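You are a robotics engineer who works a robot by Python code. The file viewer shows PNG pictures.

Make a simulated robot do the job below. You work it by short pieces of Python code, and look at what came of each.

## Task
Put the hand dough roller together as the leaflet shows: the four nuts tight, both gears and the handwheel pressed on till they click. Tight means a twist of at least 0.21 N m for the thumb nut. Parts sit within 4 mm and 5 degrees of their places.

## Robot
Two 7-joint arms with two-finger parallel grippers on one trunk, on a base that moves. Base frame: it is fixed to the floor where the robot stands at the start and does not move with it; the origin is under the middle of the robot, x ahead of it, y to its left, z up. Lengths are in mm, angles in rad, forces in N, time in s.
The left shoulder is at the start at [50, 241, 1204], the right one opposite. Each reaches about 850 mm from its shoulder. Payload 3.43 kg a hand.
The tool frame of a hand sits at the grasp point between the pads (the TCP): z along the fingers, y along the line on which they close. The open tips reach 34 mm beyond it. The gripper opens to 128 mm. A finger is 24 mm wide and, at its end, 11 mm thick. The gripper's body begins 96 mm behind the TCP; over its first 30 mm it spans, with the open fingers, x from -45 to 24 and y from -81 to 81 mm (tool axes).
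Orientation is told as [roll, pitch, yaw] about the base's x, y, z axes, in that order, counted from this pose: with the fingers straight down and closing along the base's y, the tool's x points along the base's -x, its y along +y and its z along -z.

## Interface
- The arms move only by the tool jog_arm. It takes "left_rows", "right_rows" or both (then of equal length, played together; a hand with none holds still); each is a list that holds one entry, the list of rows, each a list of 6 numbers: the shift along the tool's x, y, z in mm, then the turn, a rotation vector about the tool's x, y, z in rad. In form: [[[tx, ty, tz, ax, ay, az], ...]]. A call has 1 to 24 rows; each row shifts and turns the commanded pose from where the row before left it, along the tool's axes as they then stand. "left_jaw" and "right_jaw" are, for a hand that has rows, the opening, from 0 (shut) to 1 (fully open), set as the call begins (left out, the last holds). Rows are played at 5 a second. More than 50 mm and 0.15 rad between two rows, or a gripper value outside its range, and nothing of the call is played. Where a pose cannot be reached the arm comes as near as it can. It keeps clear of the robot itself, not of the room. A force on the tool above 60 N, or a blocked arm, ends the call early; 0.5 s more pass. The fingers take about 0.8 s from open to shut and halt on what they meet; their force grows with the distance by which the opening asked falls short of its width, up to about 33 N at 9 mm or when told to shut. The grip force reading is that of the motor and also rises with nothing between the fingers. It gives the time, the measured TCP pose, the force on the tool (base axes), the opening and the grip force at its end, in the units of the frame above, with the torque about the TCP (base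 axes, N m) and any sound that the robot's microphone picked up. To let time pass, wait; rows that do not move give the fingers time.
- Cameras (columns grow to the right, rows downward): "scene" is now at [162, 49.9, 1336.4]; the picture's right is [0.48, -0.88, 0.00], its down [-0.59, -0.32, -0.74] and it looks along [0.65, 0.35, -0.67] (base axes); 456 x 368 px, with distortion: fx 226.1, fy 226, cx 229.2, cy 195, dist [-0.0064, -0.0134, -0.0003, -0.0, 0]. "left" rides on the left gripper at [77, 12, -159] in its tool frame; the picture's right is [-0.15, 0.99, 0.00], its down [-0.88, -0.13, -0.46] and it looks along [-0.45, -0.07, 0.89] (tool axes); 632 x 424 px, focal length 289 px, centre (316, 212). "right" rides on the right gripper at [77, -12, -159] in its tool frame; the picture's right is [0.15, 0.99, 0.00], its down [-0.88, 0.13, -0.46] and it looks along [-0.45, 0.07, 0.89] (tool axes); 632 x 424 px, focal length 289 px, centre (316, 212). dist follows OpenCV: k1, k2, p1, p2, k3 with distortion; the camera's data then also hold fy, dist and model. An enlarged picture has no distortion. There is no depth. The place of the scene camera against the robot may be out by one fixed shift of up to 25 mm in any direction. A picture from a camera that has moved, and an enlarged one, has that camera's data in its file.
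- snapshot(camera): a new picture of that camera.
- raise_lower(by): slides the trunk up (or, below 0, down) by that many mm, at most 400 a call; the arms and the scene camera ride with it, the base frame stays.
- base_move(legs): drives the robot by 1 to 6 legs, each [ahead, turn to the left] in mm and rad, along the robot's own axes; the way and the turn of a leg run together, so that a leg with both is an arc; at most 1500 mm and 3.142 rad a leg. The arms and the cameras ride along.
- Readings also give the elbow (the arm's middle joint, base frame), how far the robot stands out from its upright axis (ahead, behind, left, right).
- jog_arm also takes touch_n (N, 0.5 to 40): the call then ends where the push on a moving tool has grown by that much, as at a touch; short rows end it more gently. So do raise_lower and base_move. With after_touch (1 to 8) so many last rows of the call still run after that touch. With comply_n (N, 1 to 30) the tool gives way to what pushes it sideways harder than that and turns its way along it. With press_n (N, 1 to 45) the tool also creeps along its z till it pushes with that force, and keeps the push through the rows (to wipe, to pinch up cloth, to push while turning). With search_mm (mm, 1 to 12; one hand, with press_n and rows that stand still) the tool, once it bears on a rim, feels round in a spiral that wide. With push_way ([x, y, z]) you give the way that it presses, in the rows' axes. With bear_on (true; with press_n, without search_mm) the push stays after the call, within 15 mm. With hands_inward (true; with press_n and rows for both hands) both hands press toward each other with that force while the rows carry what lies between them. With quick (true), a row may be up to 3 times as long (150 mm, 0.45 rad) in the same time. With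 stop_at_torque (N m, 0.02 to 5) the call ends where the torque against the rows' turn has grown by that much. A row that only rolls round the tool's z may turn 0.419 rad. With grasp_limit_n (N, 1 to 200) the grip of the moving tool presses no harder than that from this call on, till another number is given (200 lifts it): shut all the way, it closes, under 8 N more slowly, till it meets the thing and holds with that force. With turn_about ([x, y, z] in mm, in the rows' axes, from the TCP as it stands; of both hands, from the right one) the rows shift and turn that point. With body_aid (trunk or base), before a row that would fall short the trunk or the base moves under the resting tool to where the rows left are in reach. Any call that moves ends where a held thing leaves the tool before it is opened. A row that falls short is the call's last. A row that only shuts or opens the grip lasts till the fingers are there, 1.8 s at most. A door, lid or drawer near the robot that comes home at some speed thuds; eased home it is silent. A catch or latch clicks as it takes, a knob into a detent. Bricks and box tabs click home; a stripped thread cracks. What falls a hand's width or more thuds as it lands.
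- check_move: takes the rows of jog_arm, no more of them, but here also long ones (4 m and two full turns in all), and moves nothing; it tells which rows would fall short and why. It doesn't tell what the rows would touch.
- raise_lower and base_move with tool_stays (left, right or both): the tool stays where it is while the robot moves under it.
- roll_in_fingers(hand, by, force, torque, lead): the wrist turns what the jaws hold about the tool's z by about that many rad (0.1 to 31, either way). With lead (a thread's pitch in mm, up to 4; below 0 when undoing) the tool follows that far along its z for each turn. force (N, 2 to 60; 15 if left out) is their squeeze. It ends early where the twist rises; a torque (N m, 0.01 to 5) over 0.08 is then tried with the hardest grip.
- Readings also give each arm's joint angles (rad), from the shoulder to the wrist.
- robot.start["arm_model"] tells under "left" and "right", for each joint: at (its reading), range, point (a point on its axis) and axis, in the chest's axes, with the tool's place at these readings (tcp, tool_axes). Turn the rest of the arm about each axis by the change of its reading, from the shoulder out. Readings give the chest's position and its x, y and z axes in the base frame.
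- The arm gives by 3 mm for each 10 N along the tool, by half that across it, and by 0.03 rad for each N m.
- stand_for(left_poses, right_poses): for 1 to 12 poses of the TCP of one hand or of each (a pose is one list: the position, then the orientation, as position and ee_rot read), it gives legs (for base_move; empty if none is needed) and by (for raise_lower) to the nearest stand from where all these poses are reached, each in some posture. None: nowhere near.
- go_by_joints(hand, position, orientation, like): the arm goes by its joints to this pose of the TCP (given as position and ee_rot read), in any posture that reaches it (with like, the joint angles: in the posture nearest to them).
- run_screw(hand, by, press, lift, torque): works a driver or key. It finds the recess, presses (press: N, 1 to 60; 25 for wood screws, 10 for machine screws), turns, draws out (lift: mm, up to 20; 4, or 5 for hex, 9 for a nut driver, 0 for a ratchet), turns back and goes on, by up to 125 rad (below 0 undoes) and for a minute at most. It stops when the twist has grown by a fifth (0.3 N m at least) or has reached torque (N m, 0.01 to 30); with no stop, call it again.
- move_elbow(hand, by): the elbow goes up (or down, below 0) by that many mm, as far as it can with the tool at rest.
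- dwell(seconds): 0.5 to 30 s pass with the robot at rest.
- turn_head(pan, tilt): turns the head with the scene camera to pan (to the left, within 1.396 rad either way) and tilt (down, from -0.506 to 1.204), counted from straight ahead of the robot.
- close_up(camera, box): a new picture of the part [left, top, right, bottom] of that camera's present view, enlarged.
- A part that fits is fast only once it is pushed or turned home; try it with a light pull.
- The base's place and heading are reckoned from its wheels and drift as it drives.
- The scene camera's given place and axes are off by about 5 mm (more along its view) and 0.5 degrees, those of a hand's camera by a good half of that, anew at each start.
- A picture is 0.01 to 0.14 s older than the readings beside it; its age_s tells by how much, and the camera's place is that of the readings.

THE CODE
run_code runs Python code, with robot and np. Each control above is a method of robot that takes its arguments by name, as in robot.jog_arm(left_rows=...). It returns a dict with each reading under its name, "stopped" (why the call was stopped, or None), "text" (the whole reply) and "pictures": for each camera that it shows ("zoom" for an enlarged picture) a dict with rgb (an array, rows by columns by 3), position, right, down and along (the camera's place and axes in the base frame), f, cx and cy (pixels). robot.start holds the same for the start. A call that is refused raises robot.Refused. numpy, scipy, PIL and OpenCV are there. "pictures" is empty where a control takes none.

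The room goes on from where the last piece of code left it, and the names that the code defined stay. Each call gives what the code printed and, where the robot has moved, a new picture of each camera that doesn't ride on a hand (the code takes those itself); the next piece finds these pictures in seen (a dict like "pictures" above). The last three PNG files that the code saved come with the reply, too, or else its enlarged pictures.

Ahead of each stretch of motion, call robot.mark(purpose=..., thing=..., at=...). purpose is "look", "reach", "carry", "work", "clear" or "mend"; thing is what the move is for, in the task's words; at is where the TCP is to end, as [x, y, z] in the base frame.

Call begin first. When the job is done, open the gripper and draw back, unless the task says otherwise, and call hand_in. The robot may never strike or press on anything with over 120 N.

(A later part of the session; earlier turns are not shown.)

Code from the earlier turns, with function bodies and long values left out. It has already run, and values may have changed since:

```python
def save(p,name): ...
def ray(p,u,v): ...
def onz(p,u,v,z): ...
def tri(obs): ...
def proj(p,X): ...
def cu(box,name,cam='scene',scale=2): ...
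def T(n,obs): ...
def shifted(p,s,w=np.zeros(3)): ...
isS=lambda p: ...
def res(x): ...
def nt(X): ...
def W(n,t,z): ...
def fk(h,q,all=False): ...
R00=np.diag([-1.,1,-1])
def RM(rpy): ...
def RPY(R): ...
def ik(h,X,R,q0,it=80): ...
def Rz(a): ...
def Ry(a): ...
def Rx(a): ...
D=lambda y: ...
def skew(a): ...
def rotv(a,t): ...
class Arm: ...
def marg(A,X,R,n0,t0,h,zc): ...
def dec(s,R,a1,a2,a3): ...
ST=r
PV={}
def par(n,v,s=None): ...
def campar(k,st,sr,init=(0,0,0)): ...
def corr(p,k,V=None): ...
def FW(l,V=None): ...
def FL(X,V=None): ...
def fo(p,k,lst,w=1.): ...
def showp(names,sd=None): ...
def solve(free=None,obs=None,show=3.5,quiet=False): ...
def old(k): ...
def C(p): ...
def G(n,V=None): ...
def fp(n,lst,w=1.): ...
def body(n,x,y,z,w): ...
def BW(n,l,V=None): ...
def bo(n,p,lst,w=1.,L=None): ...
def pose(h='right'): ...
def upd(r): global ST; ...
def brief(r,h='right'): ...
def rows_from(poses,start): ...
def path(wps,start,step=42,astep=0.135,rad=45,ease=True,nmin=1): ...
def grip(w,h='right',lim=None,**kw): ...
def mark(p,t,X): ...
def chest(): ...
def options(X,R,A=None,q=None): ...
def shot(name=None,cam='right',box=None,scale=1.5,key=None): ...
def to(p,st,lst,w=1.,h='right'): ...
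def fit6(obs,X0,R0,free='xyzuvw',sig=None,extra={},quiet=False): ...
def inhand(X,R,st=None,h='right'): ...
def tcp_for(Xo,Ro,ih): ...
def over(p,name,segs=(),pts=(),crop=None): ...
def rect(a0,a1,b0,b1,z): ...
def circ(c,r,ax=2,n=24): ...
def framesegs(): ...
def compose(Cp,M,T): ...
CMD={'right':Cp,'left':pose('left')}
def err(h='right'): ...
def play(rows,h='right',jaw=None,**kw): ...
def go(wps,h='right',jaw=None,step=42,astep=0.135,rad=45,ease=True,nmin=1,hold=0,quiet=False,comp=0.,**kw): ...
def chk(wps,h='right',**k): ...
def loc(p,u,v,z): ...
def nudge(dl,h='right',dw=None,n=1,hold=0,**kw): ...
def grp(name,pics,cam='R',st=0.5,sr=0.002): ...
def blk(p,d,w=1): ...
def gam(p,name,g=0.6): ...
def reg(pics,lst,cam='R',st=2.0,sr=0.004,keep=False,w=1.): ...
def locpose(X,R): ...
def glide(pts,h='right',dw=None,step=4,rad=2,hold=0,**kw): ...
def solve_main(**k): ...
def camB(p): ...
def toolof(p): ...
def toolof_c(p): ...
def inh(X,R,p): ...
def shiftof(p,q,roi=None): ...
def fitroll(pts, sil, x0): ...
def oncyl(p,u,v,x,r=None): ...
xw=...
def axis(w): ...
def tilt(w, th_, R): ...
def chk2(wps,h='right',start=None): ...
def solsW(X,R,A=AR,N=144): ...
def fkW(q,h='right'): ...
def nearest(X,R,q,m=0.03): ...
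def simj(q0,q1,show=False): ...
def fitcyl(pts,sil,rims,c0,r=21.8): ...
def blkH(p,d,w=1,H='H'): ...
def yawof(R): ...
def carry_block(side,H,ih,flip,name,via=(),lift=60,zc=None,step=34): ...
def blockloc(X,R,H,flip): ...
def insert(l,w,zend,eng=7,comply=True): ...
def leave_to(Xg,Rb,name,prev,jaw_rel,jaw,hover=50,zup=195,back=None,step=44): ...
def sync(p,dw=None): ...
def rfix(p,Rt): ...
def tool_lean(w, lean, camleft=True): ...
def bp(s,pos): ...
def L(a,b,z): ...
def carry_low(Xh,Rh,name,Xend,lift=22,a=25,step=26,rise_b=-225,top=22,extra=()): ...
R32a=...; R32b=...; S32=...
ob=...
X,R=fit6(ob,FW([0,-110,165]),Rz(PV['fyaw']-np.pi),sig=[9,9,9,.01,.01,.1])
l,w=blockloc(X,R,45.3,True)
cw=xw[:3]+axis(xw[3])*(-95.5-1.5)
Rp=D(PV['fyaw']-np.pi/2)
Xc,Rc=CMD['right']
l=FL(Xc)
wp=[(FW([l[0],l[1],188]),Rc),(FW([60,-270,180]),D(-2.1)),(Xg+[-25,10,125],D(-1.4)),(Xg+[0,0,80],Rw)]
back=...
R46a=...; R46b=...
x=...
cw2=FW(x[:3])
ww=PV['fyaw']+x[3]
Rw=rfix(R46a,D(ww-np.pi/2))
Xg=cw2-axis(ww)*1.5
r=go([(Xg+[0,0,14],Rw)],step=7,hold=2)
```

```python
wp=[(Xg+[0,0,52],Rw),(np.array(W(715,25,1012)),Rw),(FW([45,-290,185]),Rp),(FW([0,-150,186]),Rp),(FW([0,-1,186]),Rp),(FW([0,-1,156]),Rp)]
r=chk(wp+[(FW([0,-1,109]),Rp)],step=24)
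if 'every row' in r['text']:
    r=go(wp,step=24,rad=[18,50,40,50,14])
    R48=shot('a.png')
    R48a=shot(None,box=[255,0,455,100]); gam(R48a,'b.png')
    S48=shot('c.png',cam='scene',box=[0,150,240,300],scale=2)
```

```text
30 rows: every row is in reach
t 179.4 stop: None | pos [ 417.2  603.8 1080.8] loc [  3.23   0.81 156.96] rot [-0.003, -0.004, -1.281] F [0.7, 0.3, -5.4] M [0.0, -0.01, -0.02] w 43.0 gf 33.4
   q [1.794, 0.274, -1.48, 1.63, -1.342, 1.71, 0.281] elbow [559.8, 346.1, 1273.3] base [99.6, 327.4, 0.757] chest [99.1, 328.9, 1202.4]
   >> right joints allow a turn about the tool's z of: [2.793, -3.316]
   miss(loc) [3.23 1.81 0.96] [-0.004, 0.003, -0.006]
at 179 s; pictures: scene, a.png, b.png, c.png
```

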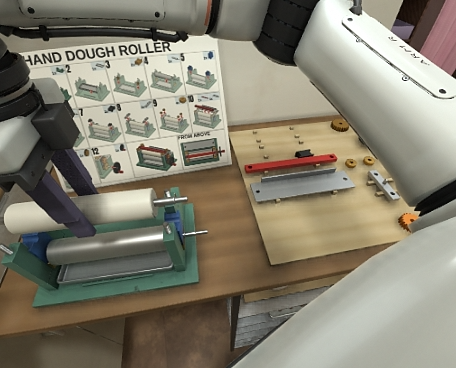

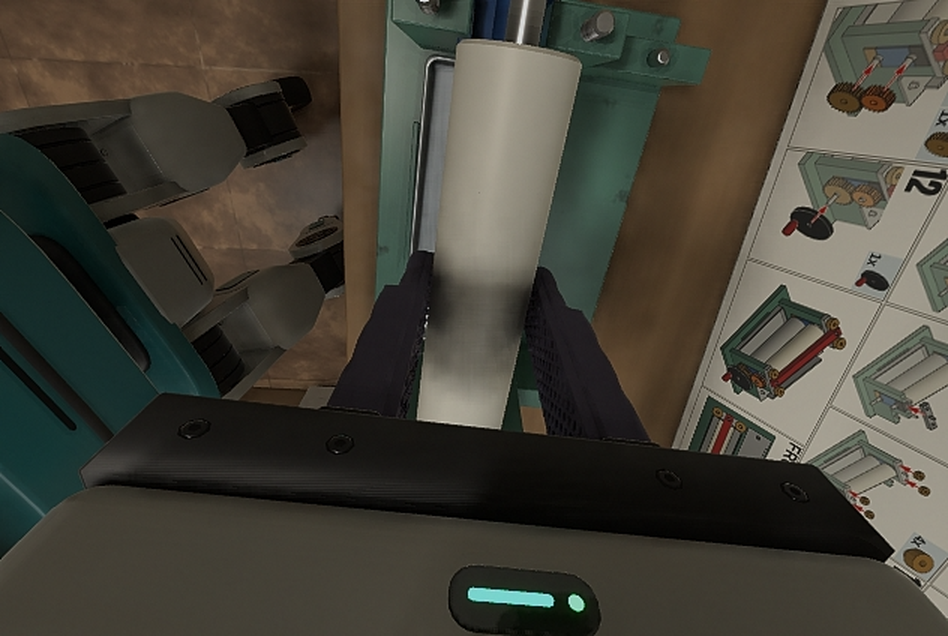

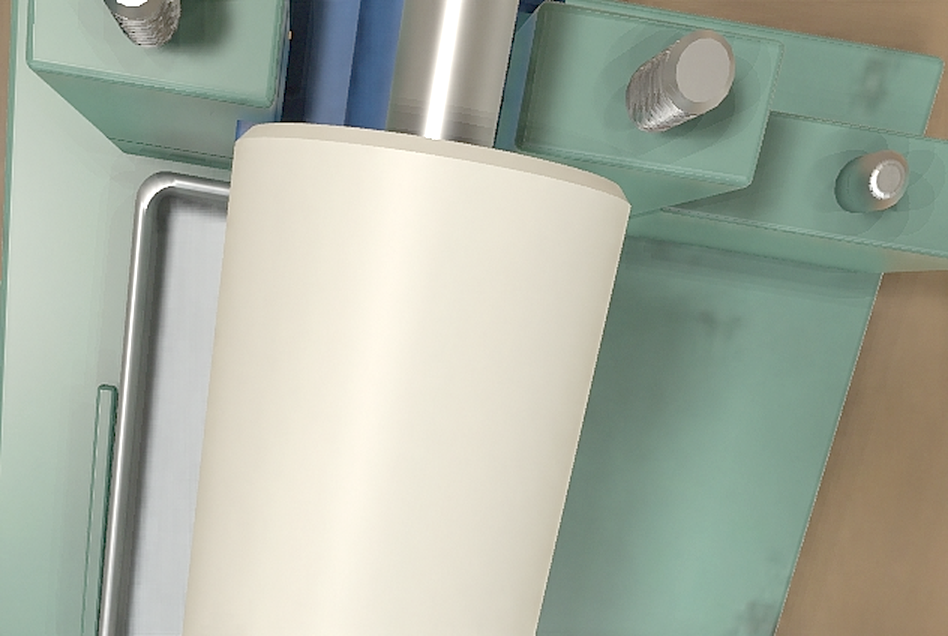

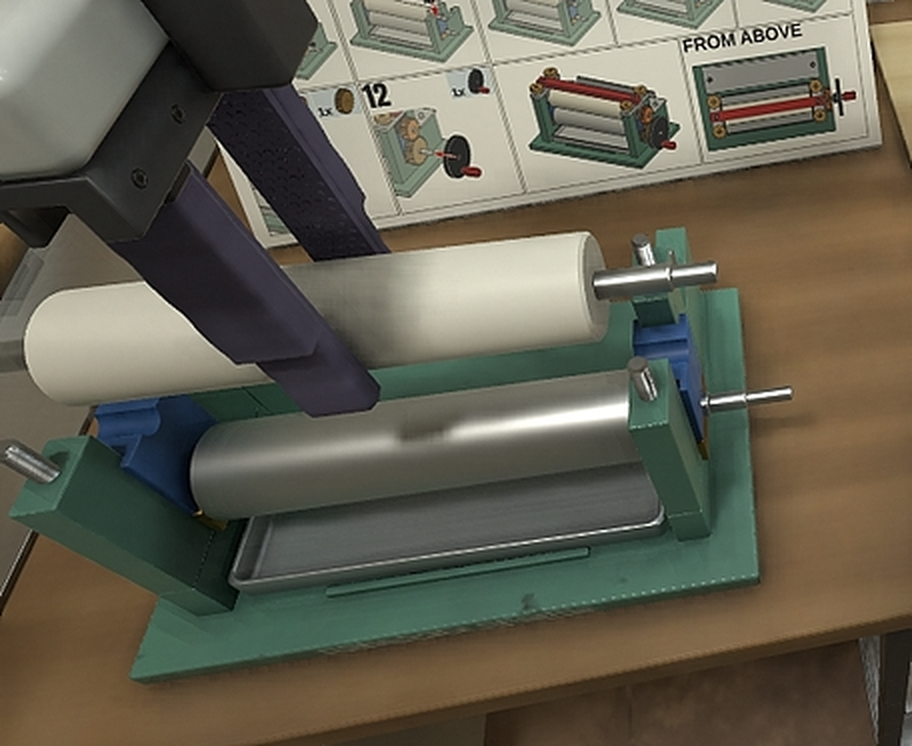

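```python
reg([R48a,R48],[(R48a,'sa,sb,zs',703,69),(R48a,'ap,sb,zpin',887,181),(R48a,'a1,LI,zp',514,150),(R48a,'a2,LI,zp',750,187),(R48a,'a1,LO,zp',540,1),(R48a,'-a1,LI,zp',274,110),(R48a,'-a2,LI,zp',25,66),(R48a,'-a2,LI,0',122,152),(R48a,'-ra,rb,rz',107,386),(R48a,'ab2,bl,0',943,58)],w=.6)
reg([S48],[(S48,'-sa,-sb,zs',639,364),(S48,'sa,-sb,zs',640,241),(S48,'-a2,RI,zp',629,430),(S48,'-a2,RO,zp',670,425),(S48,'-sa,sb,zs',8,446),(S48,'-a2,LO,zp',10,515),(S48,'-a2,LI,zp',55,510),(S48,'af,bl,0',131,679),(S48,'af,-br,0',760,576),(S48,'ab,RO,zr',685,227),(S48,'-a2,LI,0',234,608)],cam='S1')
x=fitcyl([(S48,-145.5,715,271),(S48,-127,668,277)],[(R48a,234,148),(R48a,183,625),(R48a,631,212),(R48a,538,625),(R48,417,418),(R48,502,425),(S48,300,264),(S48,570,233),(S48,80,405),(S48,585,343)],[(R48a,95.5,20.3,435,139),(S48,-95.5,20.3,586,280)],[0,0,140])
if abs(x[0])<6 and abs(x[1])<5:
    r=glide([(-x[0],-x[1],-8),(-x[0],-x[1],-(x[2]-104))],dw=(-x[4]*0.5,0,-x[3]*0.8),step=9,rad=3)
    r=glide([(0,0,-18)],step=4,touch_n=6)
    R49=shot(None,box=[255,0,455,134]); gam(R49,'a.png')
    S49=shot('b.png',cam='scene',box=[10,170,220,310],scale=2)
```

```text
rms 1.28
h31 cam shift loc [ 0.34 -0.24 -0.41] rot [-0.0024, 0.0007, 0.0002]
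rms 1.33
h32 cam shift loc [ 0.52 -0.25  0.03] rot [0.0002, -0.0019, -0.0016]
centre loc [  2.77   1.47 142.3 ] yaw,pitch [-0.0059, -0.0004] res [7.0, 0.0, 7.0, -0.0, 0.0, 0.0, 0.0, 0.0, 0.0, -0.0, -1.0, 1.0, -0.0, 0.0, -1.0, -7.0]
t 180.8 stop: None | pos [ 415.4  602.4 1042.7] loc [  1.1   -0.01 118.86] rot [-0.001, -0.002, -1.271] F [0.8, -0.4, -4.8] M [0.01, 0.04, -0.01] w 43.0 gf 33.1
   q [1.733, 0.286, -1.522, 1.679, -1.403, 1.649, 0.293] elbow [566.6, 343.8, 1250.4] base [99.6, 327.4, 0.757] chest [99.2, 328.9, 1202.4]
   >> right joints allow a turn about the tool's z of: [3.316, -3.316]
   moved(loc) [ -2.13  -0.81 -38.1 ] [0.002, -0.002, 0.01] F loc [ 0.65 -0.62 -4.8 ] M loc [ 0.02  0.04 -0.01]
t 182.3 stop: stopped in row 5 (right hand): the force on the tool changed by as much as was asked; the commanded pose now lies on the row's line, as far along as the tool got | pos [ 414.8  602.7 1033.3] loc [  0.61   0.46 109.46] rot [-0.002, -0.002, -1.271] F [0.2, -0.9, -2.1] M [0.05, 0.03, 0.05] w 43.0 gf 32.8
   q [1.717, 0.284, -1.532, 1.684, -1.419, 1.635, 0.295] elbow [566.6, 345.5, 1242.9] base [99.6, 327.4, 0.757] chest [98.9, 328.8, 1202.3]
   >> right joints allow a turn about the tool's z of: [3.316, -3.316]
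   >> stopped in row 5 (right hand): the force on the tool changed by as much as was asked; the commanded pose now lies on the row's line, as far along as the tool got
   moved(loc) [-0.49  0.46 -9.4 ] [-0.0, 0.001, -0.0] F loc [-0.07 -0.92 -2.1 ] M loc [0.06 0.01 0.05]
at 182 s; pictures: scene, a.png, b.png
```

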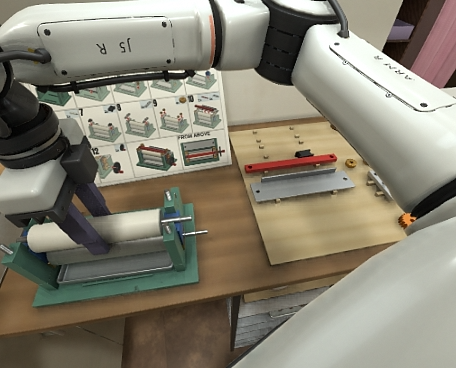

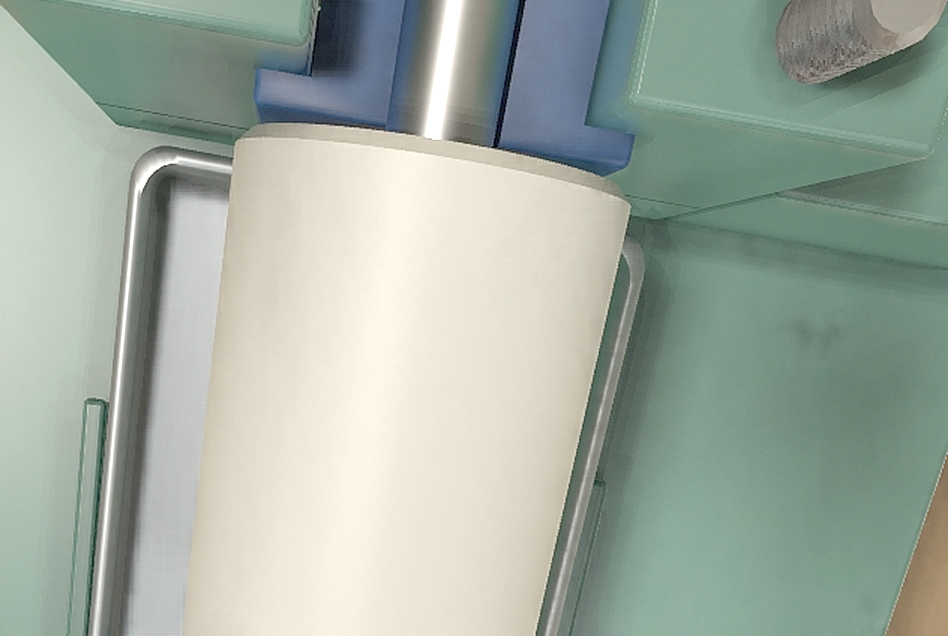

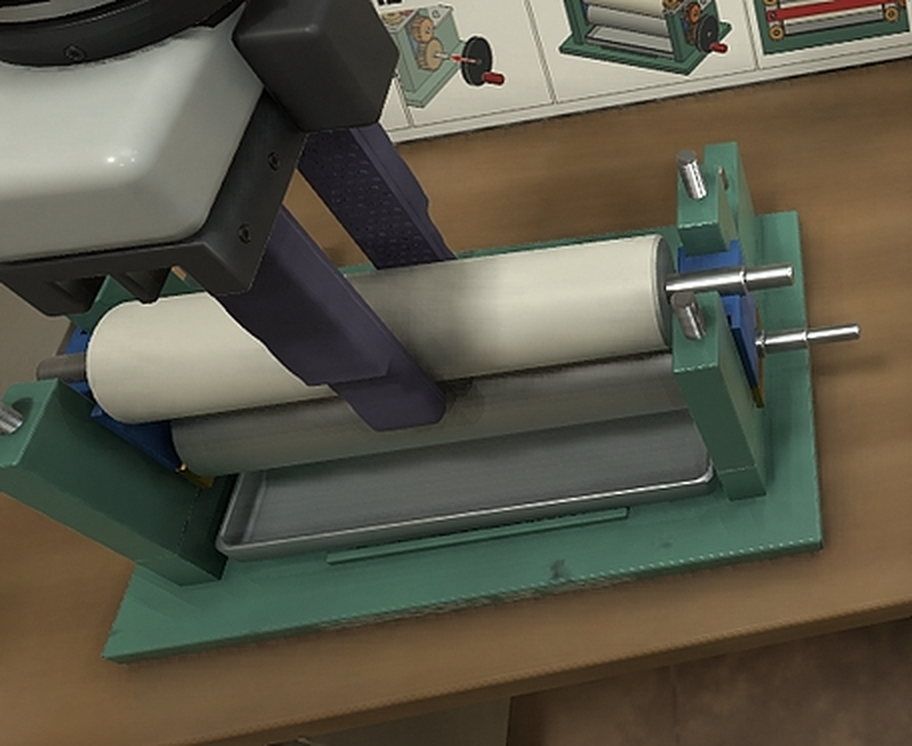

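```python
Xb,wb=np.array([762.5,238.5,936.3]),-1.18
Rb=D(wb); Xg=Xb+[0,0,26]; Rh=D(PV['fyaw']-np.pi)
Xc,Rc=CMD['right']; l=FL(Xc)
wp=[(FW([l[0],l[1],188]),Rc),(FW([40,-230,184]),Rc),(Xg+[-20,25,85],Rb),(Xg+[0,0,32],Rb)]
for Rh_ in (D(PV['fyaw']),Rh):
    r=chk(wp+[(Xg,Rb),(Xg+[0,0,40],Rb),(FW([60,-290,80]),Rh_),(FW([0,-190,185]),Rh_),(FW([0,110,185]),Rh_),(FW([0,110,150]),Rh_)])
if 'every row' in r['text']:
    mark('clear','white roller',wp[0][0]); grip(57)
    r=go([(FW([l[0],l[1],155]),Rc)],ease=False,step=23,quiet=True)
    mark('reach','black top block',Xg)
    r=go(wp,jaw=30,rad=[20,70,30])
    R50=shot('a.png'); R50a=shot('b.png',box=[245,115,395,225]); S50=shot('c.png',cam='scene',box=[10,170,220,310],scale=2)
```

```text
40 rows: every row is in reach
41 rows: every row is in reach
t 182.8 stop: None | pos [ 414.8  602.8 1033.4] loc [  0.64   0.55 109.56] rot [-0.002, 0.0, -1.271] F [-0.9, -0.4, 0.1] M [0.05, -0.03, -0.03] w 57.6 gf 0.1
   q [1.717, 0.284, -1.532, 1.684, -1.419, 1.635, 0.295] elbow [566.6, 345.5, 1242.9] base [99.6, 327.4, 0.757] chest [98.9, 328.7, 1202.4]
   >> right joints allow a turn about the tool's z of: [3.316, -3.316]
t 187.7 stop: None | pos [763.7 237.9 993.1] loc [ 228.11 -450.16   69.26] rot [-0.001, 0.003, -1.181] F [0.0, 0.3, 1.0] M [0.0, 0.04, 0.0] w 30.4 gf 0.2
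   q [1.606, 1.41, -1.532, 1.546, -1.564, 1.641, -1.065] elbow [560.1, 15.3, 1206.9] base [99.6, 327.4, 0.757] chest [99.5, 328.8, 1203.3]
   >> right joints allow a turn about the tool's z of: [4.014, -1.92]
   miss(loc) [ 0.97 -0.92 -1.2 ] [0.003, 0.001, -0.001]
at 188 s; pictures: scene, a.png, b.png, c.png
```

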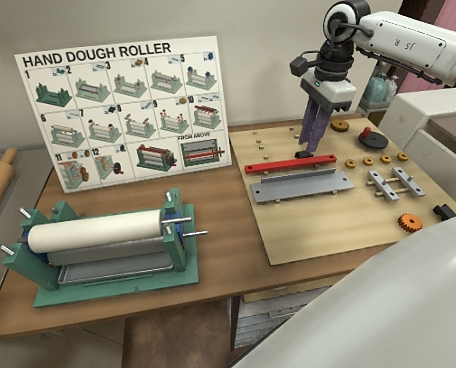

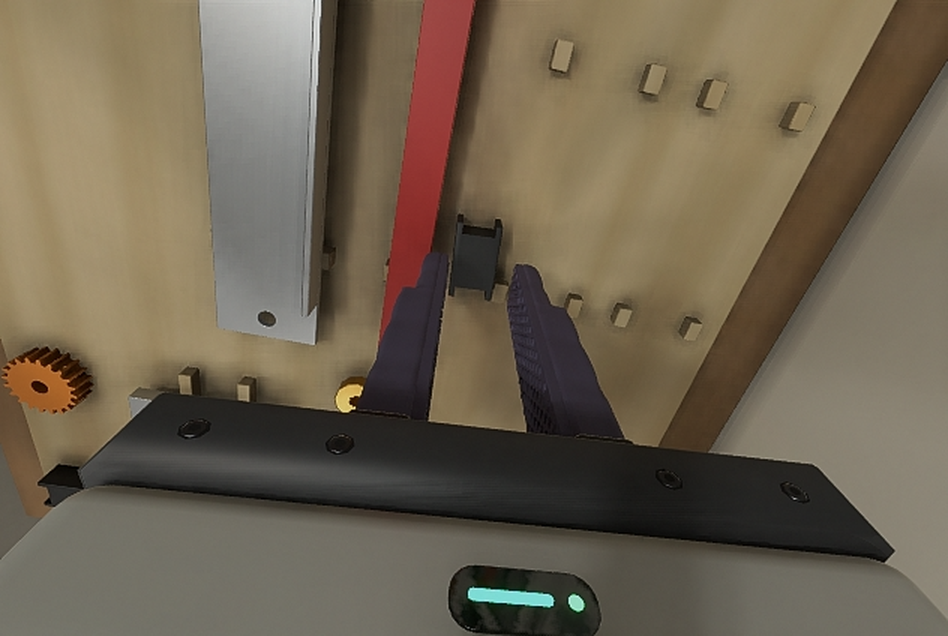

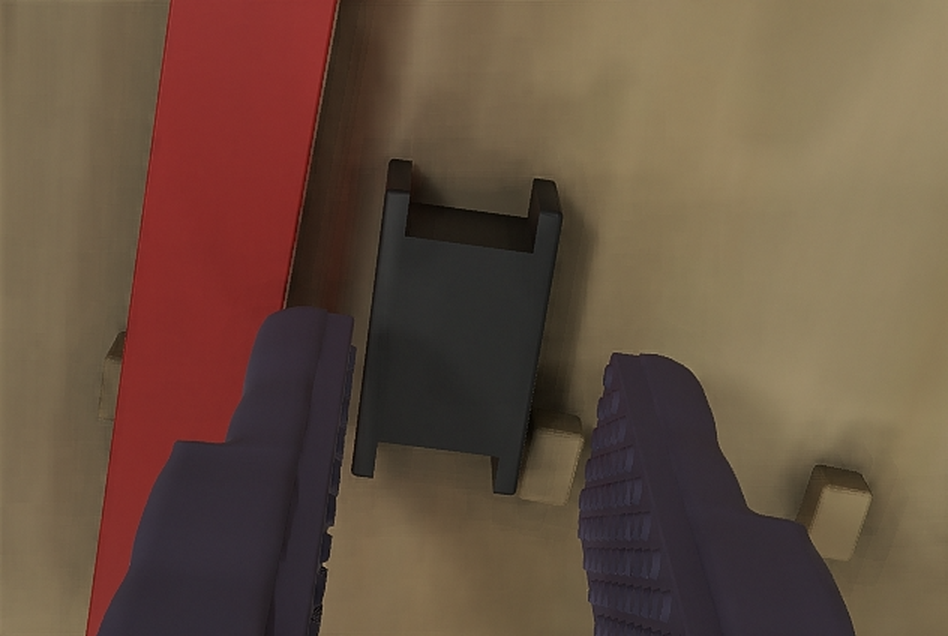

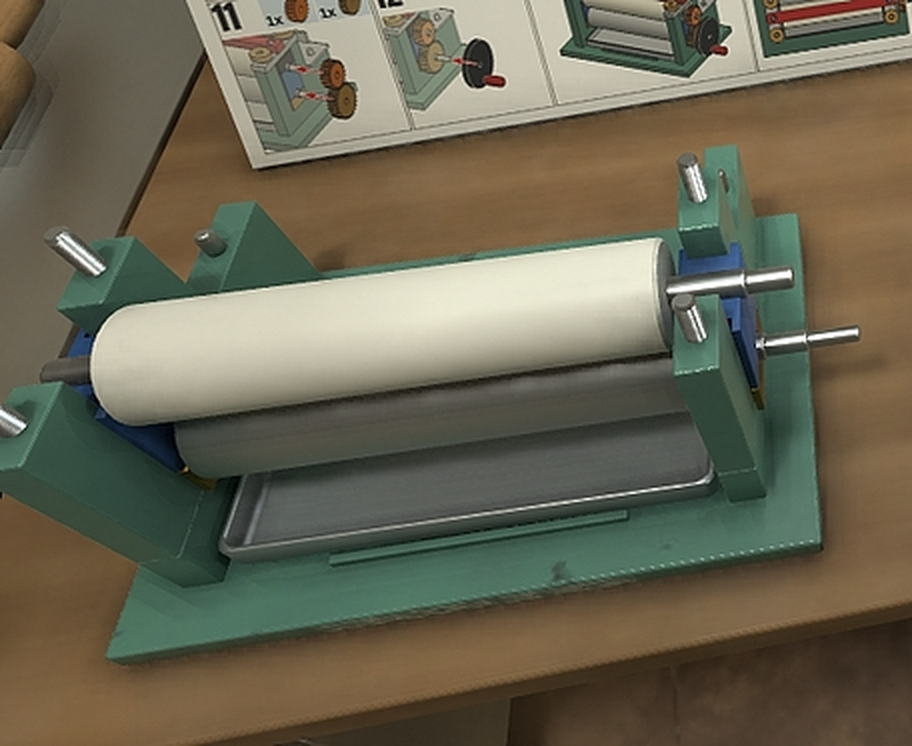

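```python
ob=blkH(R50a,dict(FRo=(385,190),FRi=(410,193),FLi=(540,210),FLo=(563,213),cFR=(405,235),cFL=(533,253),BRo=(351,474),BRi=(373,478),BLi=(492,492),BLo=(514,495),cBR=(378,441),cBL=(498,457),FRd=(389,158),FLd=(556,181)),H='HK')
X,R=fit6(ob,Xb,Rz(wb),free='xyzw',extra={'HK':18.3}); print(X,yawof(R))
Xt,Rt=toolof(R50a); print('block in tool',Rt.T@(X-Xt))
for z in (940,943.5):
    print(z,[ (R.T@(onz(C(R50a),u,v,z)-X))[:2] for u,v in [(336,5),(284,305),(169,5),(87,630)]])
zt=(Xt+Rt[:,2]*34)[2]
print('finger',[(Rt.T@(onz(C(R50a),u,v,zt+dz)-Xt)) for u,v,dz in [(353,318,0),(284,307,0),(262,325,4),(226,442,40),(613,353,0),(680,358,0),(702,385,4)]])
print('chock',R.T@(onz(C(R50a),535,425,924)-X))
```

```text
fit rms 0.59 d [-1.61 -2.88  0.48] [0.0, 0.0, 0.002] {'HK': 17.39} sd [0.152, 0.046, 0.428, 0.002, 0.475]
[759.22 238.89 936.78] -1.1778345795289962
block in tool [ 1.99 -1.72 56.76]
940 [array([-43.36, -20.71]), array([ -4.18, -23.41]), array([-40.51, -41.06]), array([ 49.24, -47.35])]
943.5 [array([-43.9 , -20.57]), array([ -5.36, -23.24]), array([-41.1, -40.6]), array([ 47.19, -46.78])]
finger [array([ 12.31, -15.69,  34.04]), array([ 12.52, -24.15,  34.04]), array([ 11.29, -26.34,  30.04]), array([ 11.36, -26.55,  -5.96]), array([12.32, 16.54, 34.04]), array([12.83, 24.86, 34.05]), array([11.16, 27.41, 30.04])]
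chock [ 14.6   14.47 -12.78]
at 188 s; pictures: none, as the robot has not moved
```

```python
sync(R50a); wb=yawof(R); Rb=rfix(R50a,D(wb)); Xk=X.copy(); Rk=R.copy()
P=lambda y,z: Xk+Rk@np.array([0,y,0])+[0,0,34+z]
mark('reach','black top block',P(1,-8))
r=go([(P(6.5,8),Rb),(P(6.5,-4),Rb)],step=4,rad=3,ease=False,touch_n=2.5)
R51=shot('a.png',box=[245,135,395,235])
print('tool z by picture',toolof(R51)[0],Rk.T@(toolof(R51)[0]-Xk))
```

```text
t 189.8 stop: stopped in row 7 (right hand): the force on the tool changed by as much as was asked; the commanded pose now lies on the row's line, as far along as the tool got | pos [765.1 241.9 970.4] loc [ 230.61 -446.74   46.56] rot [-0.002, -0.006, -1.18] F [-0.4, 1.1, 1.3] M [-0.02, 0.02, 0.04] w 30.4 gf 0.1
   q [1.559, 1.395, -1.55, 1.538, -1.576, 1.583, -1.058] elbow [562.8, 18.9, 1204.9] base [99.6, 327.4, 0.757] chest [99.4, 328.8, 1203.3]
   >> right joints allow a turn about the tool's z of: [4.014, -1.92]
   >> stopped in row 7 (right hand): the force on the tool changed by as much as was asked; the commanded pose now lies on the row's line, as far along as the tool got
   miss(loc) [0.03 0.54 3.62] [-0.003, 0.002, -0.003]
tool z by picture [764.81 242.09 969.91] [-0.82  6.38 33.13]
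at 190 s; pictures: scene, a.png
```

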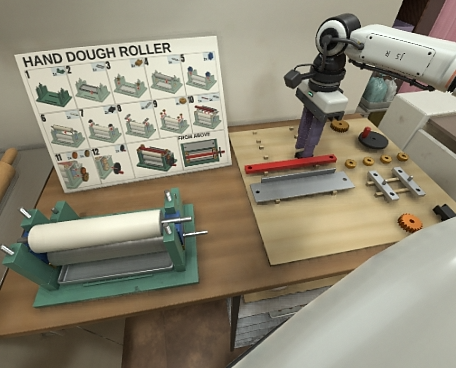

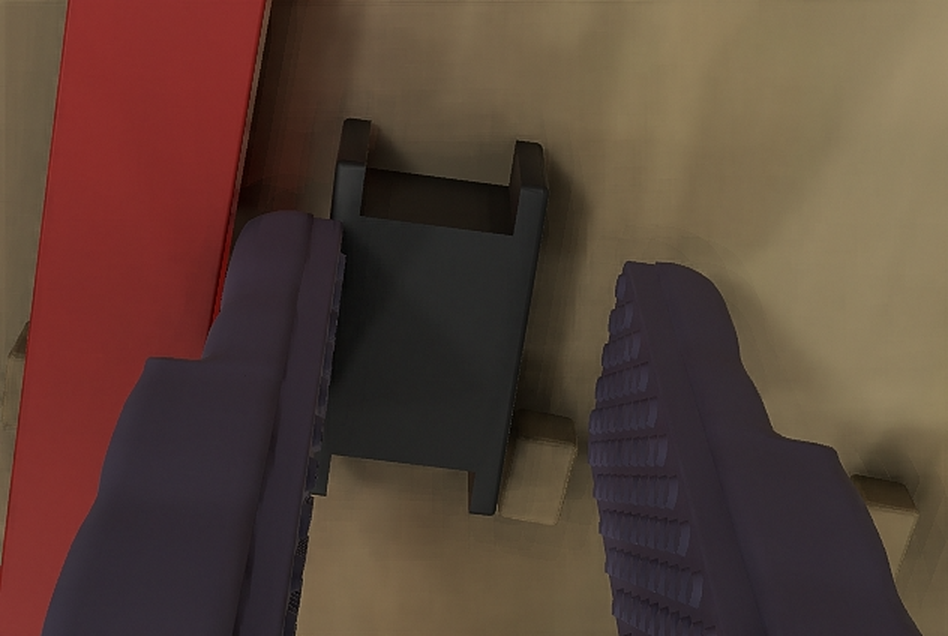

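```python
import inspect
print({k:round(float(v),3) for k,v in PV.items() if not k.startswith('h')})
print(CMD['right'][0],RPY(CMD['right'][1]),ST['right_position'],ST['right_width'])
print(Xk,Rk,Rb)
A0=shot('a0.png','right',None,1.5); A1=shot('a1.png','right',[255,115,385,250],5); A2=shot('a2.png','scene',None,2)
```

```text
{'Rt0': -2.667, 'Rr0': 0.001, 'Rt1': -1.062, 'Rr1': 0.003, 'Rt2': -2.658, 'Rr2': 0.006, 'Lt0': -0.955, 'Lr0': -0.001, 'Lt1': 0.673, 'Lr1': -0.004, 'Lt2': -3.829, 'Lr2': 0.003, 'S1t0': 15.717, 'S1r0': -0.011, 'S1t1': -4.729, 'S1r1': 0.003, 'S1t2': 2.605, 'S1r2': 0.004, 'fx': 414.348, 'fy': 602.086, 'fz': 923.839, 'fyaw': 0.296, 'sa': 31.901, 'sb': 109.963, 'zs': 133.863, 'a1': 15.859, 'a2': 46.506, 'pb': 7.562, 'zp': 111.665, 'zsl': 30.957, 'af': -68.885, 'ab': 105.497, 'bl': 139.047, 'br': 139.072, 'ra': 45.988, 'rb': 59.389, 'rz': 3.599, 'zr': 61.615, 'ap': 77.826, 'zpin': 73.237, 'odx': -2.67, 'ody': -4.642, 'odw': 0.003, 'S0t0': 13.649, 'S0r0': -0.012, 'S0t1': -0.506, 'S0r1': 0.004, 'S0t2': -2.578, 'S0r2': 0.005, 'plL.x': 605.112, 'plL.y': 356.608, 'plL.z': 934.128, 'plR.x': 674.462, 'plR.y': 148.506, 'plR.z': 933.976, 'plFL.x': 576.014, 'plFL.y': 358.98, 'plFL.z': 932.72, 'plBL.x': 628.024, 'plBL.y': 376.66, 'plBL.z': 933.338, 'plFR.x': 652.888, 'plFR.y': 128.114, 'plFR.z': 932.731, 'lipL.x': 635.163, 'lipL.y': 349.927, 'lipL.z': 949.63, 'redL.x': 676.182, 'redL.y': 380.378, 'redL.z': 942.285, 'gearO.x': 568.121, 'gearO.y': 30.99, 'gearO.z': 931.839, 'cap1F.x': 636.823, 'cap1F.y': 51.441, 'cap1F.z': 937.318, 'cap2F.x': 657.88, 'cap2F.y': -14.909, 'cap2F.z': 937.614, 'cap2B.x': 718.946, 'cap2B.y': 5.641, 'cap2B.z': 937.983, 'nut1.x': 742.451, 'nut1.y': 118.746, 'nut1.z': 932.163, 'nut2.x': 758.82, 'nut2.y': 67.976, 'nut2.z': 932.345, 'nut3.x': 777.503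, 'nut3.y': 17.656, 'nut3.z': 930.542, 'nut4.x': 793.736, 'nut4.y': -32.225, 'nut4.z': 931.228, 'wheel.x': 855.896, 'wheel.y': 31.821, 'wheel.z': 935.871, 'gearB.x': 929.928, 'gearB.y': 111.912, 'gearB.z': 931.703, 'matFL.x': 438.921, 'matFL.y': 321.498, 'matFL.z': 915.476, 'matFR.x': 590.638, 'matFR.y': -132.614, 'matFR.z': 913.487, 'tray.x': 532.353, 'tray.y': 231.227, 'tray.z': 933.162, 'tray.w': 0.216, 'ta': 41.974, 'tb': 97.979, 'fw': 11.818, 'fd': 0.889, 'ft': 33.704, 'tray2.x': 509.835, 'tray2.y': 298.089, 'tray2.z': 933.503, 'tray2.w': 0.284, 'ab2': 108.871, 'g1t0': -0.293, 'g1r0': 0.0, 'g1t1': 1.139, 'g1r1': -0.002, 'g1t2': 0.5, 'g1r2': -0.002, 'g2t0': -0.47, 'g2r0': 0.002, 'g2t1': -0.242, 'g2r1': -0.002, 'g2t2': -0.958, 'g2r2': 0.003, 'g3t0': -0.126, 'g3r0': 0.0, 'g3t1': -0.081, 'g3r1': -0.0, 'g3t2': 0.051, 'g3r2': -0.001, 'g4t0': 0.096, 'g4r0': -0.002, 'g4t1': 0.246, 'g4r1': 0.001, 'g4t2': 0.067, 'g4r2': -0.0, 'g6t0': 0.225, 'g6r0': -0.001, 'g6t1': -0.374, 'g6r1': -0.001, 'g6t2': 0.719, 'g6r2': -0.001, 'g9t0': -0.37, 'g9r0': 0.0, 'g9t1': 0.031, 'g9r1': -0.001, 'g9t2': 0.138, 'g9r2': -0.002, 'br1.x': 548.492, 'br1.y': 100.763, 'br1.z': 935.319, 'br1.w': 0.322, 'bL': 20.652, 'bW': 11.779, 'bG': 8.612, 'bC': 15.036, 'bH': 16.703, 'g10t0': -0.233, 'g10r0': -0.004, 'g10t1': 0.338, 'g10r1': 0.002, 'g10t2': -0.427, 'g10r2': -0.001, 'br2.x': 737.295, 'br2.y': -49.364, 'br2.z': 936.716, 'br2.w': -0.95, 'HB': 45.3, 'HK': 18.3}
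[765.1 241.9 970.4] [-0.   -0.01 -1.18] [765.1, 241.9, 970.4] 30.4
[759.22 238.89 936.78] [[ 0.38  0.92  0.  ]
 [-0.92  0.38  0.  ]
 [ 0.    0.    1.  ]] [[-0.38  0.92  0.  ]
 [ 0.92  0.38 -0.  ]
 [-0.   -0.   -1.  ]]
at 190 s; pictures: a0.png, a2.png
```

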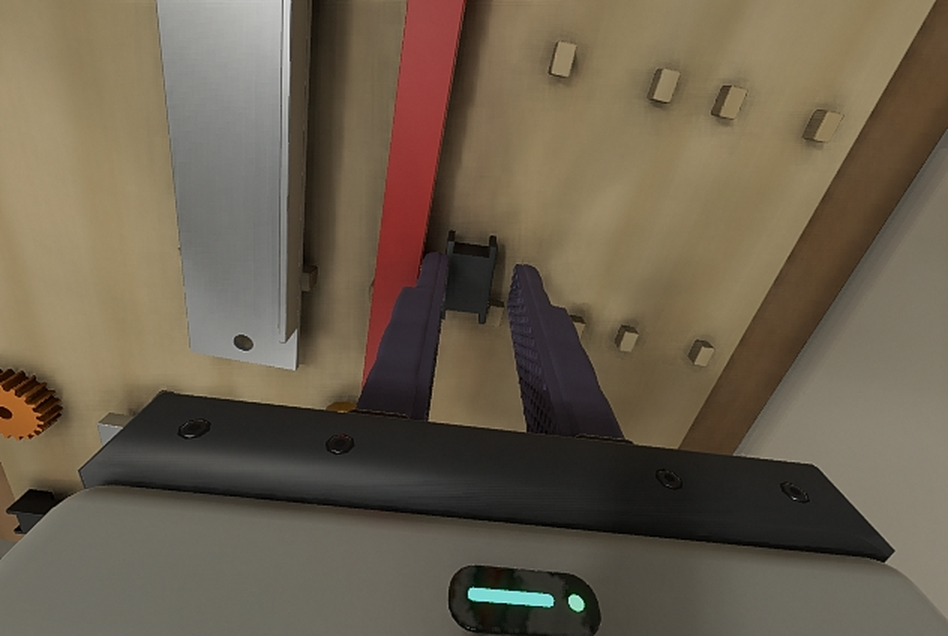

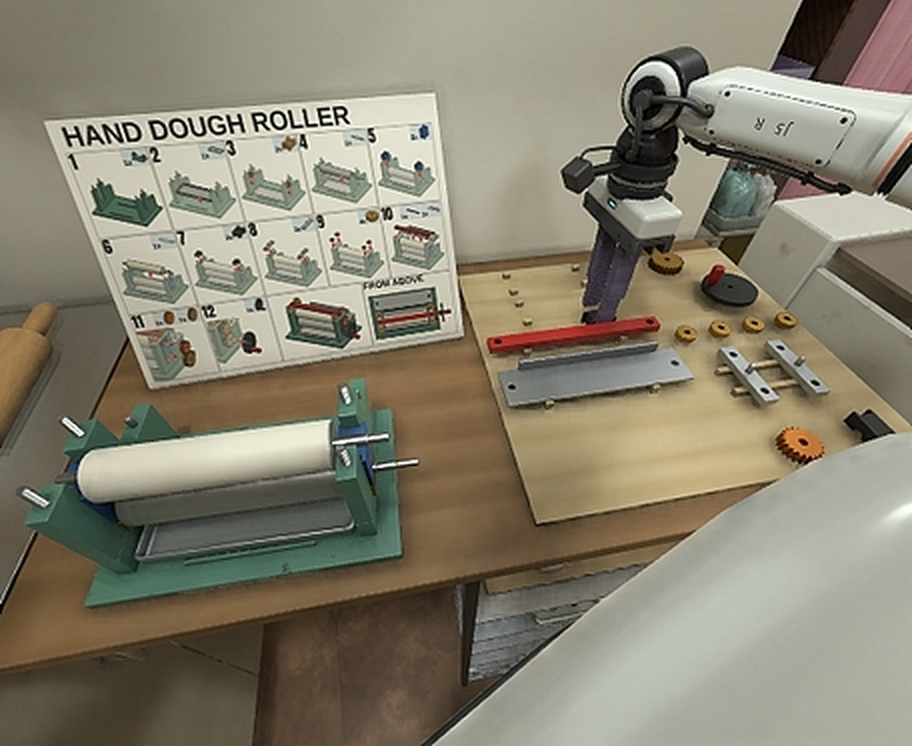

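```python
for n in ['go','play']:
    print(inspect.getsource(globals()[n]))
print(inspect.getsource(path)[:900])
A1=shot('a1.png','right',[255,125,385,235],1.5); print(A1['rgb'].shape)
```

```text
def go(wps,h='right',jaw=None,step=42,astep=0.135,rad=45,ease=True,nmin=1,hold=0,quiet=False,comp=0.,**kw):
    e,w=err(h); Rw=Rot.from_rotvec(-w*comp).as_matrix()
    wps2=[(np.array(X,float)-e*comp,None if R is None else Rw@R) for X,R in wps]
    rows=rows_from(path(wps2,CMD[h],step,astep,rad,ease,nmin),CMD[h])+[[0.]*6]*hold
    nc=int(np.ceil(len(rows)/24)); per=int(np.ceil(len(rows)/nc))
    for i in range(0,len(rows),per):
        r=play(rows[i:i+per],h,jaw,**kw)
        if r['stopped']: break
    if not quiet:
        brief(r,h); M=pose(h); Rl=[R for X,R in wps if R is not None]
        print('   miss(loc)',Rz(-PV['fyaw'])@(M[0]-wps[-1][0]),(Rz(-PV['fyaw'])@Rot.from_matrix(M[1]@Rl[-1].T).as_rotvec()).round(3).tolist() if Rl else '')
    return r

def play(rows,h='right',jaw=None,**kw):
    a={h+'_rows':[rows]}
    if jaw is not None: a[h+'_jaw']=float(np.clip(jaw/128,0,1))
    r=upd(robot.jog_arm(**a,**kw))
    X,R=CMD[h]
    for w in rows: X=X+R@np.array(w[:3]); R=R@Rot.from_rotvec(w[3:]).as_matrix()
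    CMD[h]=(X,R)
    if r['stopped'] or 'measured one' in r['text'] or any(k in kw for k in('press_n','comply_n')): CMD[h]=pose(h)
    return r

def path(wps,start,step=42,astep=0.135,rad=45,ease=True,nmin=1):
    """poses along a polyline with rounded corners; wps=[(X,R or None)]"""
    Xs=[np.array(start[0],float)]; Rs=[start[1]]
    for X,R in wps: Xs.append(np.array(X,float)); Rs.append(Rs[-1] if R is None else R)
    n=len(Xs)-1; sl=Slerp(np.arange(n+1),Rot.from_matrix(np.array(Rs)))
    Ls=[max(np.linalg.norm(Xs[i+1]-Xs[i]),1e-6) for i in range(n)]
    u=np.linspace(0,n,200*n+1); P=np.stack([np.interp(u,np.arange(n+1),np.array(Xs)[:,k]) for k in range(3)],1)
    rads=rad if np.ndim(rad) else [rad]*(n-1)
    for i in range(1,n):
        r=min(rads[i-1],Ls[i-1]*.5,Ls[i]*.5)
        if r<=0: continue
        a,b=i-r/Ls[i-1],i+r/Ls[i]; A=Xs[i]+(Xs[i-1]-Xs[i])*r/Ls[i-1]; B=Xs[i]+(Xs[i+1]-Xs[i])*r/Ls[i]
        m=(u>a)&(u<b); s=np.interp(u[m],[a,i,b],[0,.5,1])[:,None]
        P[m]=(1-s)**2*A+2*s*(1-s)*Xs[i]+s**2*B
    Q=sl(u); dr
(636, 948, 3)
at 190 s; pictures: a1.png
```

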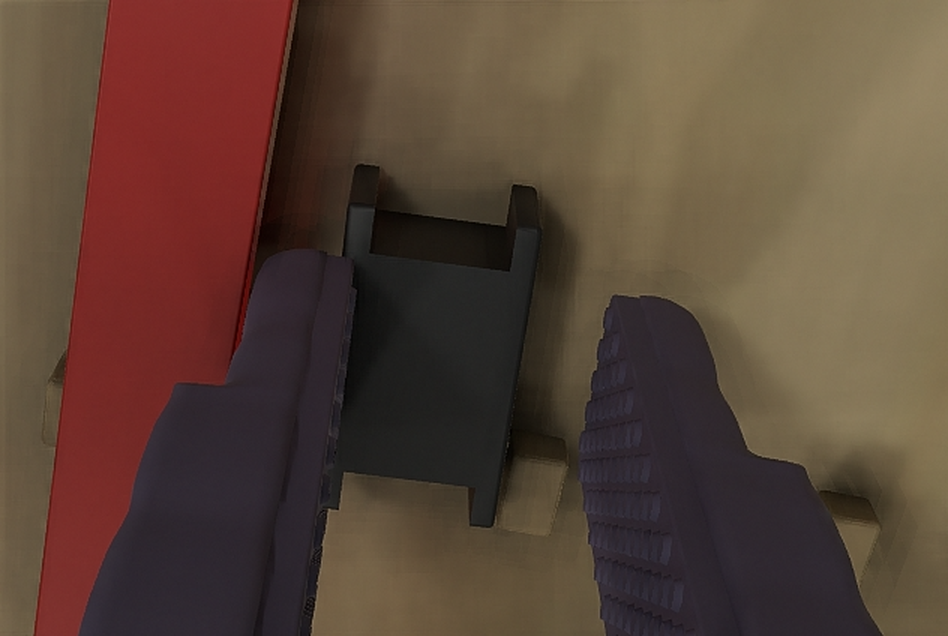

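```python
X0,R0_=CMD['right']; ey=Rk[:,1]
Xg=X0-5.0*ey+[0,0,-7.8]
mark('reach','black top block',Xg)
r=go([(X0+[0,0,1.8],R0_),(X0-5.0*ey+[0,0,1.8],R0_)],step=3,rad=1,ease=False)
r=go([(Xg,R0_)],step=3.3,ease=False,touch_n=5)
A1=shot('a1.png','right',[255,125,385,235],1.5)
print(Rk.T@(pose()[0]-Xk))
```

```text
t 190.6 stop: None | pos [760.3 241.9 970.9] loc [ 226.02 -445.35   47.06] rot [0.0, -0.006, -1.18] F [0.8, -0.1, 0.5] M [0.02, 0.0, 0.0] w 30.4 gf 0.0
   q [1.562, 1.407, -1.546, 1.564, -1.576, 1.59, -1.045] elbow [561.2, 16.4, 1205.8] base [99.6, 327.4, 0.757] chest [99.4, 328.8, 1203.3]
   >> right joints allow a turn about the tool's z of: [4.014, -1.92]
   miss(loc) [ 0.38  1.88 -1.3 ] [0.0, -0.002, 0.0]
t 191.6 stop: None | pos [757.6 241.9 963.5] loc [ 223.44 -444.56   39.66] rot [-0.002, -0.005, -1.183] F [0.0, 0.5, 0.2] M [0.01, 0.0, 0.04] w 30.4 gf 0.1
   q [1.543, 1.41, -1.553, 1.571, -1.58, 1.564, -1.042] elbow [560.2, 17.3, 1201.3] base [99.6, 327.4, 0.757] chest [99.5, 328.8, 1203.3]
   >> right joints allow a turn about the tool's z of: [4.014, -1.92]
   miss(loc) [-2.2   2.67  0.9 ] [0.001, 0.0, -0.003]
[-3.4  -0.35 26.72]
at 192 s; pictures: scene, a1.png
```

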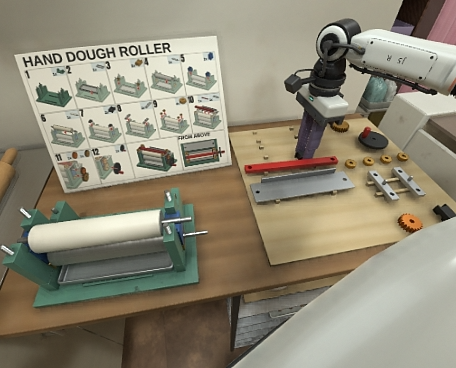

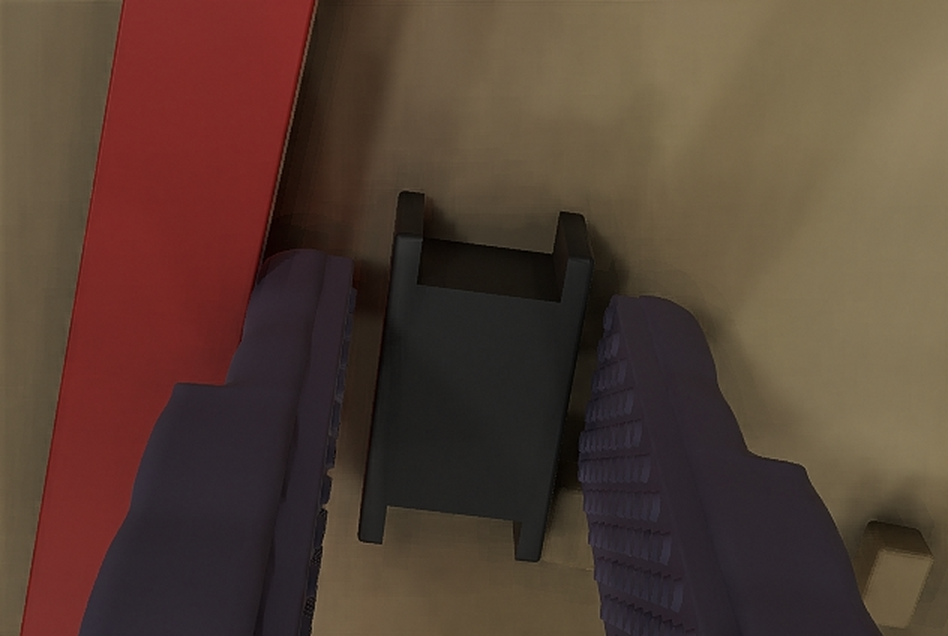

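```python
r=grip(14.5)
A1=shot('a1.png','right',[255,125,385,235],1.5); gam(A1,'a1g.png',0.55)
```

```text
t 192.4 stop: None | pos [757.5 242.  963.5] loc [ 223.37 -444.43   39.66] rot [-0.002, -0.005, -1.183] F [0.0, 0.2, 0.3] M [0.02, 0.03, -0.02] w 23.4 gf 30.1
   q [1.543, 1.41, -1.553, 1.571, -1.58, 1.564, -1.042] elbow [560.2, 17.3, 1201.3] base [99.6, 327.4, 0.757] chest [99.5, 328.8, 1203.3]
   >> right joints allow a turn about the tool's z of: [4.014, -1.92]
at 192 s; pictures: scene, a1.png, a1g.png
```

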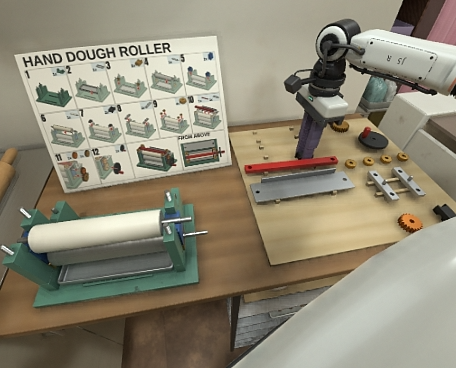

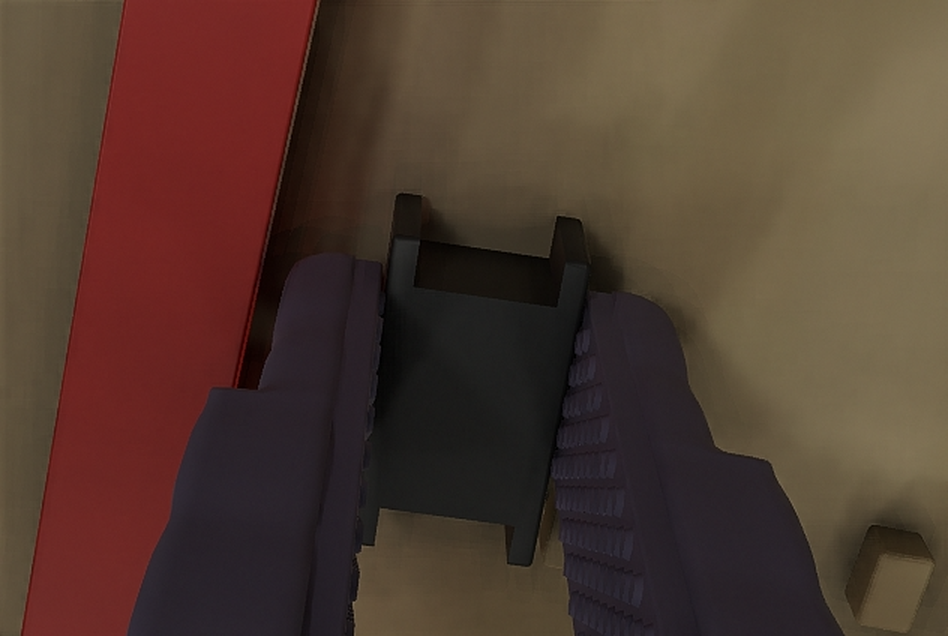

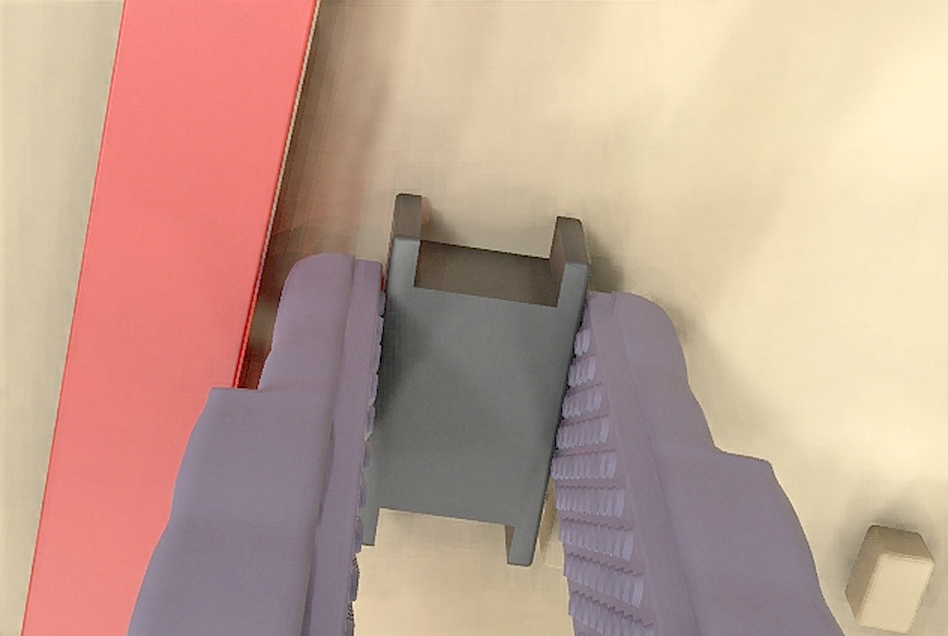

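```python
obs=blkH(A1,dict(FRo=(393,236),FRi=(419,238),FLi=(565,262),FLo=(590,264),cFR=(414,287),cFL=(557,306),BRi=(375,545),BLi=(507,563),BLo=(531,565),cBR=(380,508),cBL=(513,524),FRd=(397,194),FLd=(582,219)),H='HK')
Xb,Rbk=fit6(obs,Xk,Rk,sig=[9,9,3,.03,.03,.1],extra={'HK':18.3})
ihK=inh(Xb,Rbk,A1)
print(Xb,RPY(Rbk@R00))
for flip in (0,1):
    Ro=Rz(PV['fyaw']-np.pi*flip)
    Xh,Rh=tcp_for(FW([0,PV['sb'],PV['zp']+18.3+6]),Ro,ihK); print(flip,FL(Xh),RPY(Rh),options(Xh,Rh))
```

```text
fit rms 0.88 d [-0.54  0.19 -2.13] [0.003, 0.008, -0.009] {'HK': 16.65} sd [0.229, 0.058, 0.542, 0.006, 0.007, 0.002, 0.502]
in hand [-2.48  0.26 27.28] [-0.003, 0.015, 0.007]
[759.19 239.47 934.65] [ 0.    0.01 -1.19]
0 [ -2.88 109.78 163.21] [-0.   -0.01  0.3 ] near [1.77, -0.1, -1.45, 1.13, -1.44, 1.75, -1.43] best 0.31 [1.84, -0.09, -1.55, 1.13, -1.33, 1.68, -1.45]
1 [  2.88 110.14 163.21] [-0.   -0.01 -2.84] near [1.87, -0.09, -1.6, 1.1, -1.27, 1.65, 1.65] best 0.31 [1.84, -0.09, -1.56, 1.1, -1.3, 1.67, 1.66]
at 192 s; pictures: none, as the robot has not moved
```

```python
HK=17.5
Xh,Rh=tcp_for(FW([0,PV['sb'],PV['zp']+HK+9]),Rz(PV['fyaw']-np.pi),ihK)
X0,R0_=CMD['right']; l0=FL(X0); y0=-1.18; yh=PV['fyaw']-np.pi
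wp=[(X0+[0,0,42],R0_),(FW([70,-310,l0[2]+44]),D(y0+(yh-y0)*0.55)),(FW([8,-200,188]),D(y0+(yh-y0)*0.9)),(FW([3,-90,188]),Rh),(FW([FL(Xh)[0],FL(Xh)[1],188]),Rh),(Xh,Rh)]
r=chk(wp+[(Xh-[0,0,15],Rh)],step=25)
if 'every row' in r['text']:
    mark('carry','black top block',Xh-[0,0,14])
    r=go(wp,rad=[14,50,40,30,11],step=25)
    A1=shot('a1.png','right',[270,95,385,175],1.5); gam(A1,'a1.png',0.6); A2=shot('a2.png','right',[255,145,380,255],1.5); gam(A2,'a2.png',0.6)
    A3=shot('a3.png','scene',[0,190,75,270],1.5)
```

```text
31 rows: every row is in reach
t 199.6 stop: None | pos [ 385.9  710.8 1090.5] loc [  4.46 112.29 166.66] rot [-0.01, -0.014, -2.835] F [-0.4, 0.2, 0.8] M [-0.01, 0.03, -0.01] w 23.4 gf 30.3
   q [1.84, -0.093, -1.536, 1.084, -1.325, 1.693, 1.651] elbow [482.9, 427.7, 1282.8] base [99.6, 327.4, 0.757] chest [99.0, 328.5, 1200.2]
   >> right joints allow a turn about the tool's z of: [1.396, -4.538]
   miss(loc) [1.57 2.14 1.25] [0.007, -0.001, 0.004]
at 200 s; pictures: scene, a1.png, a2.png, a3.png
```

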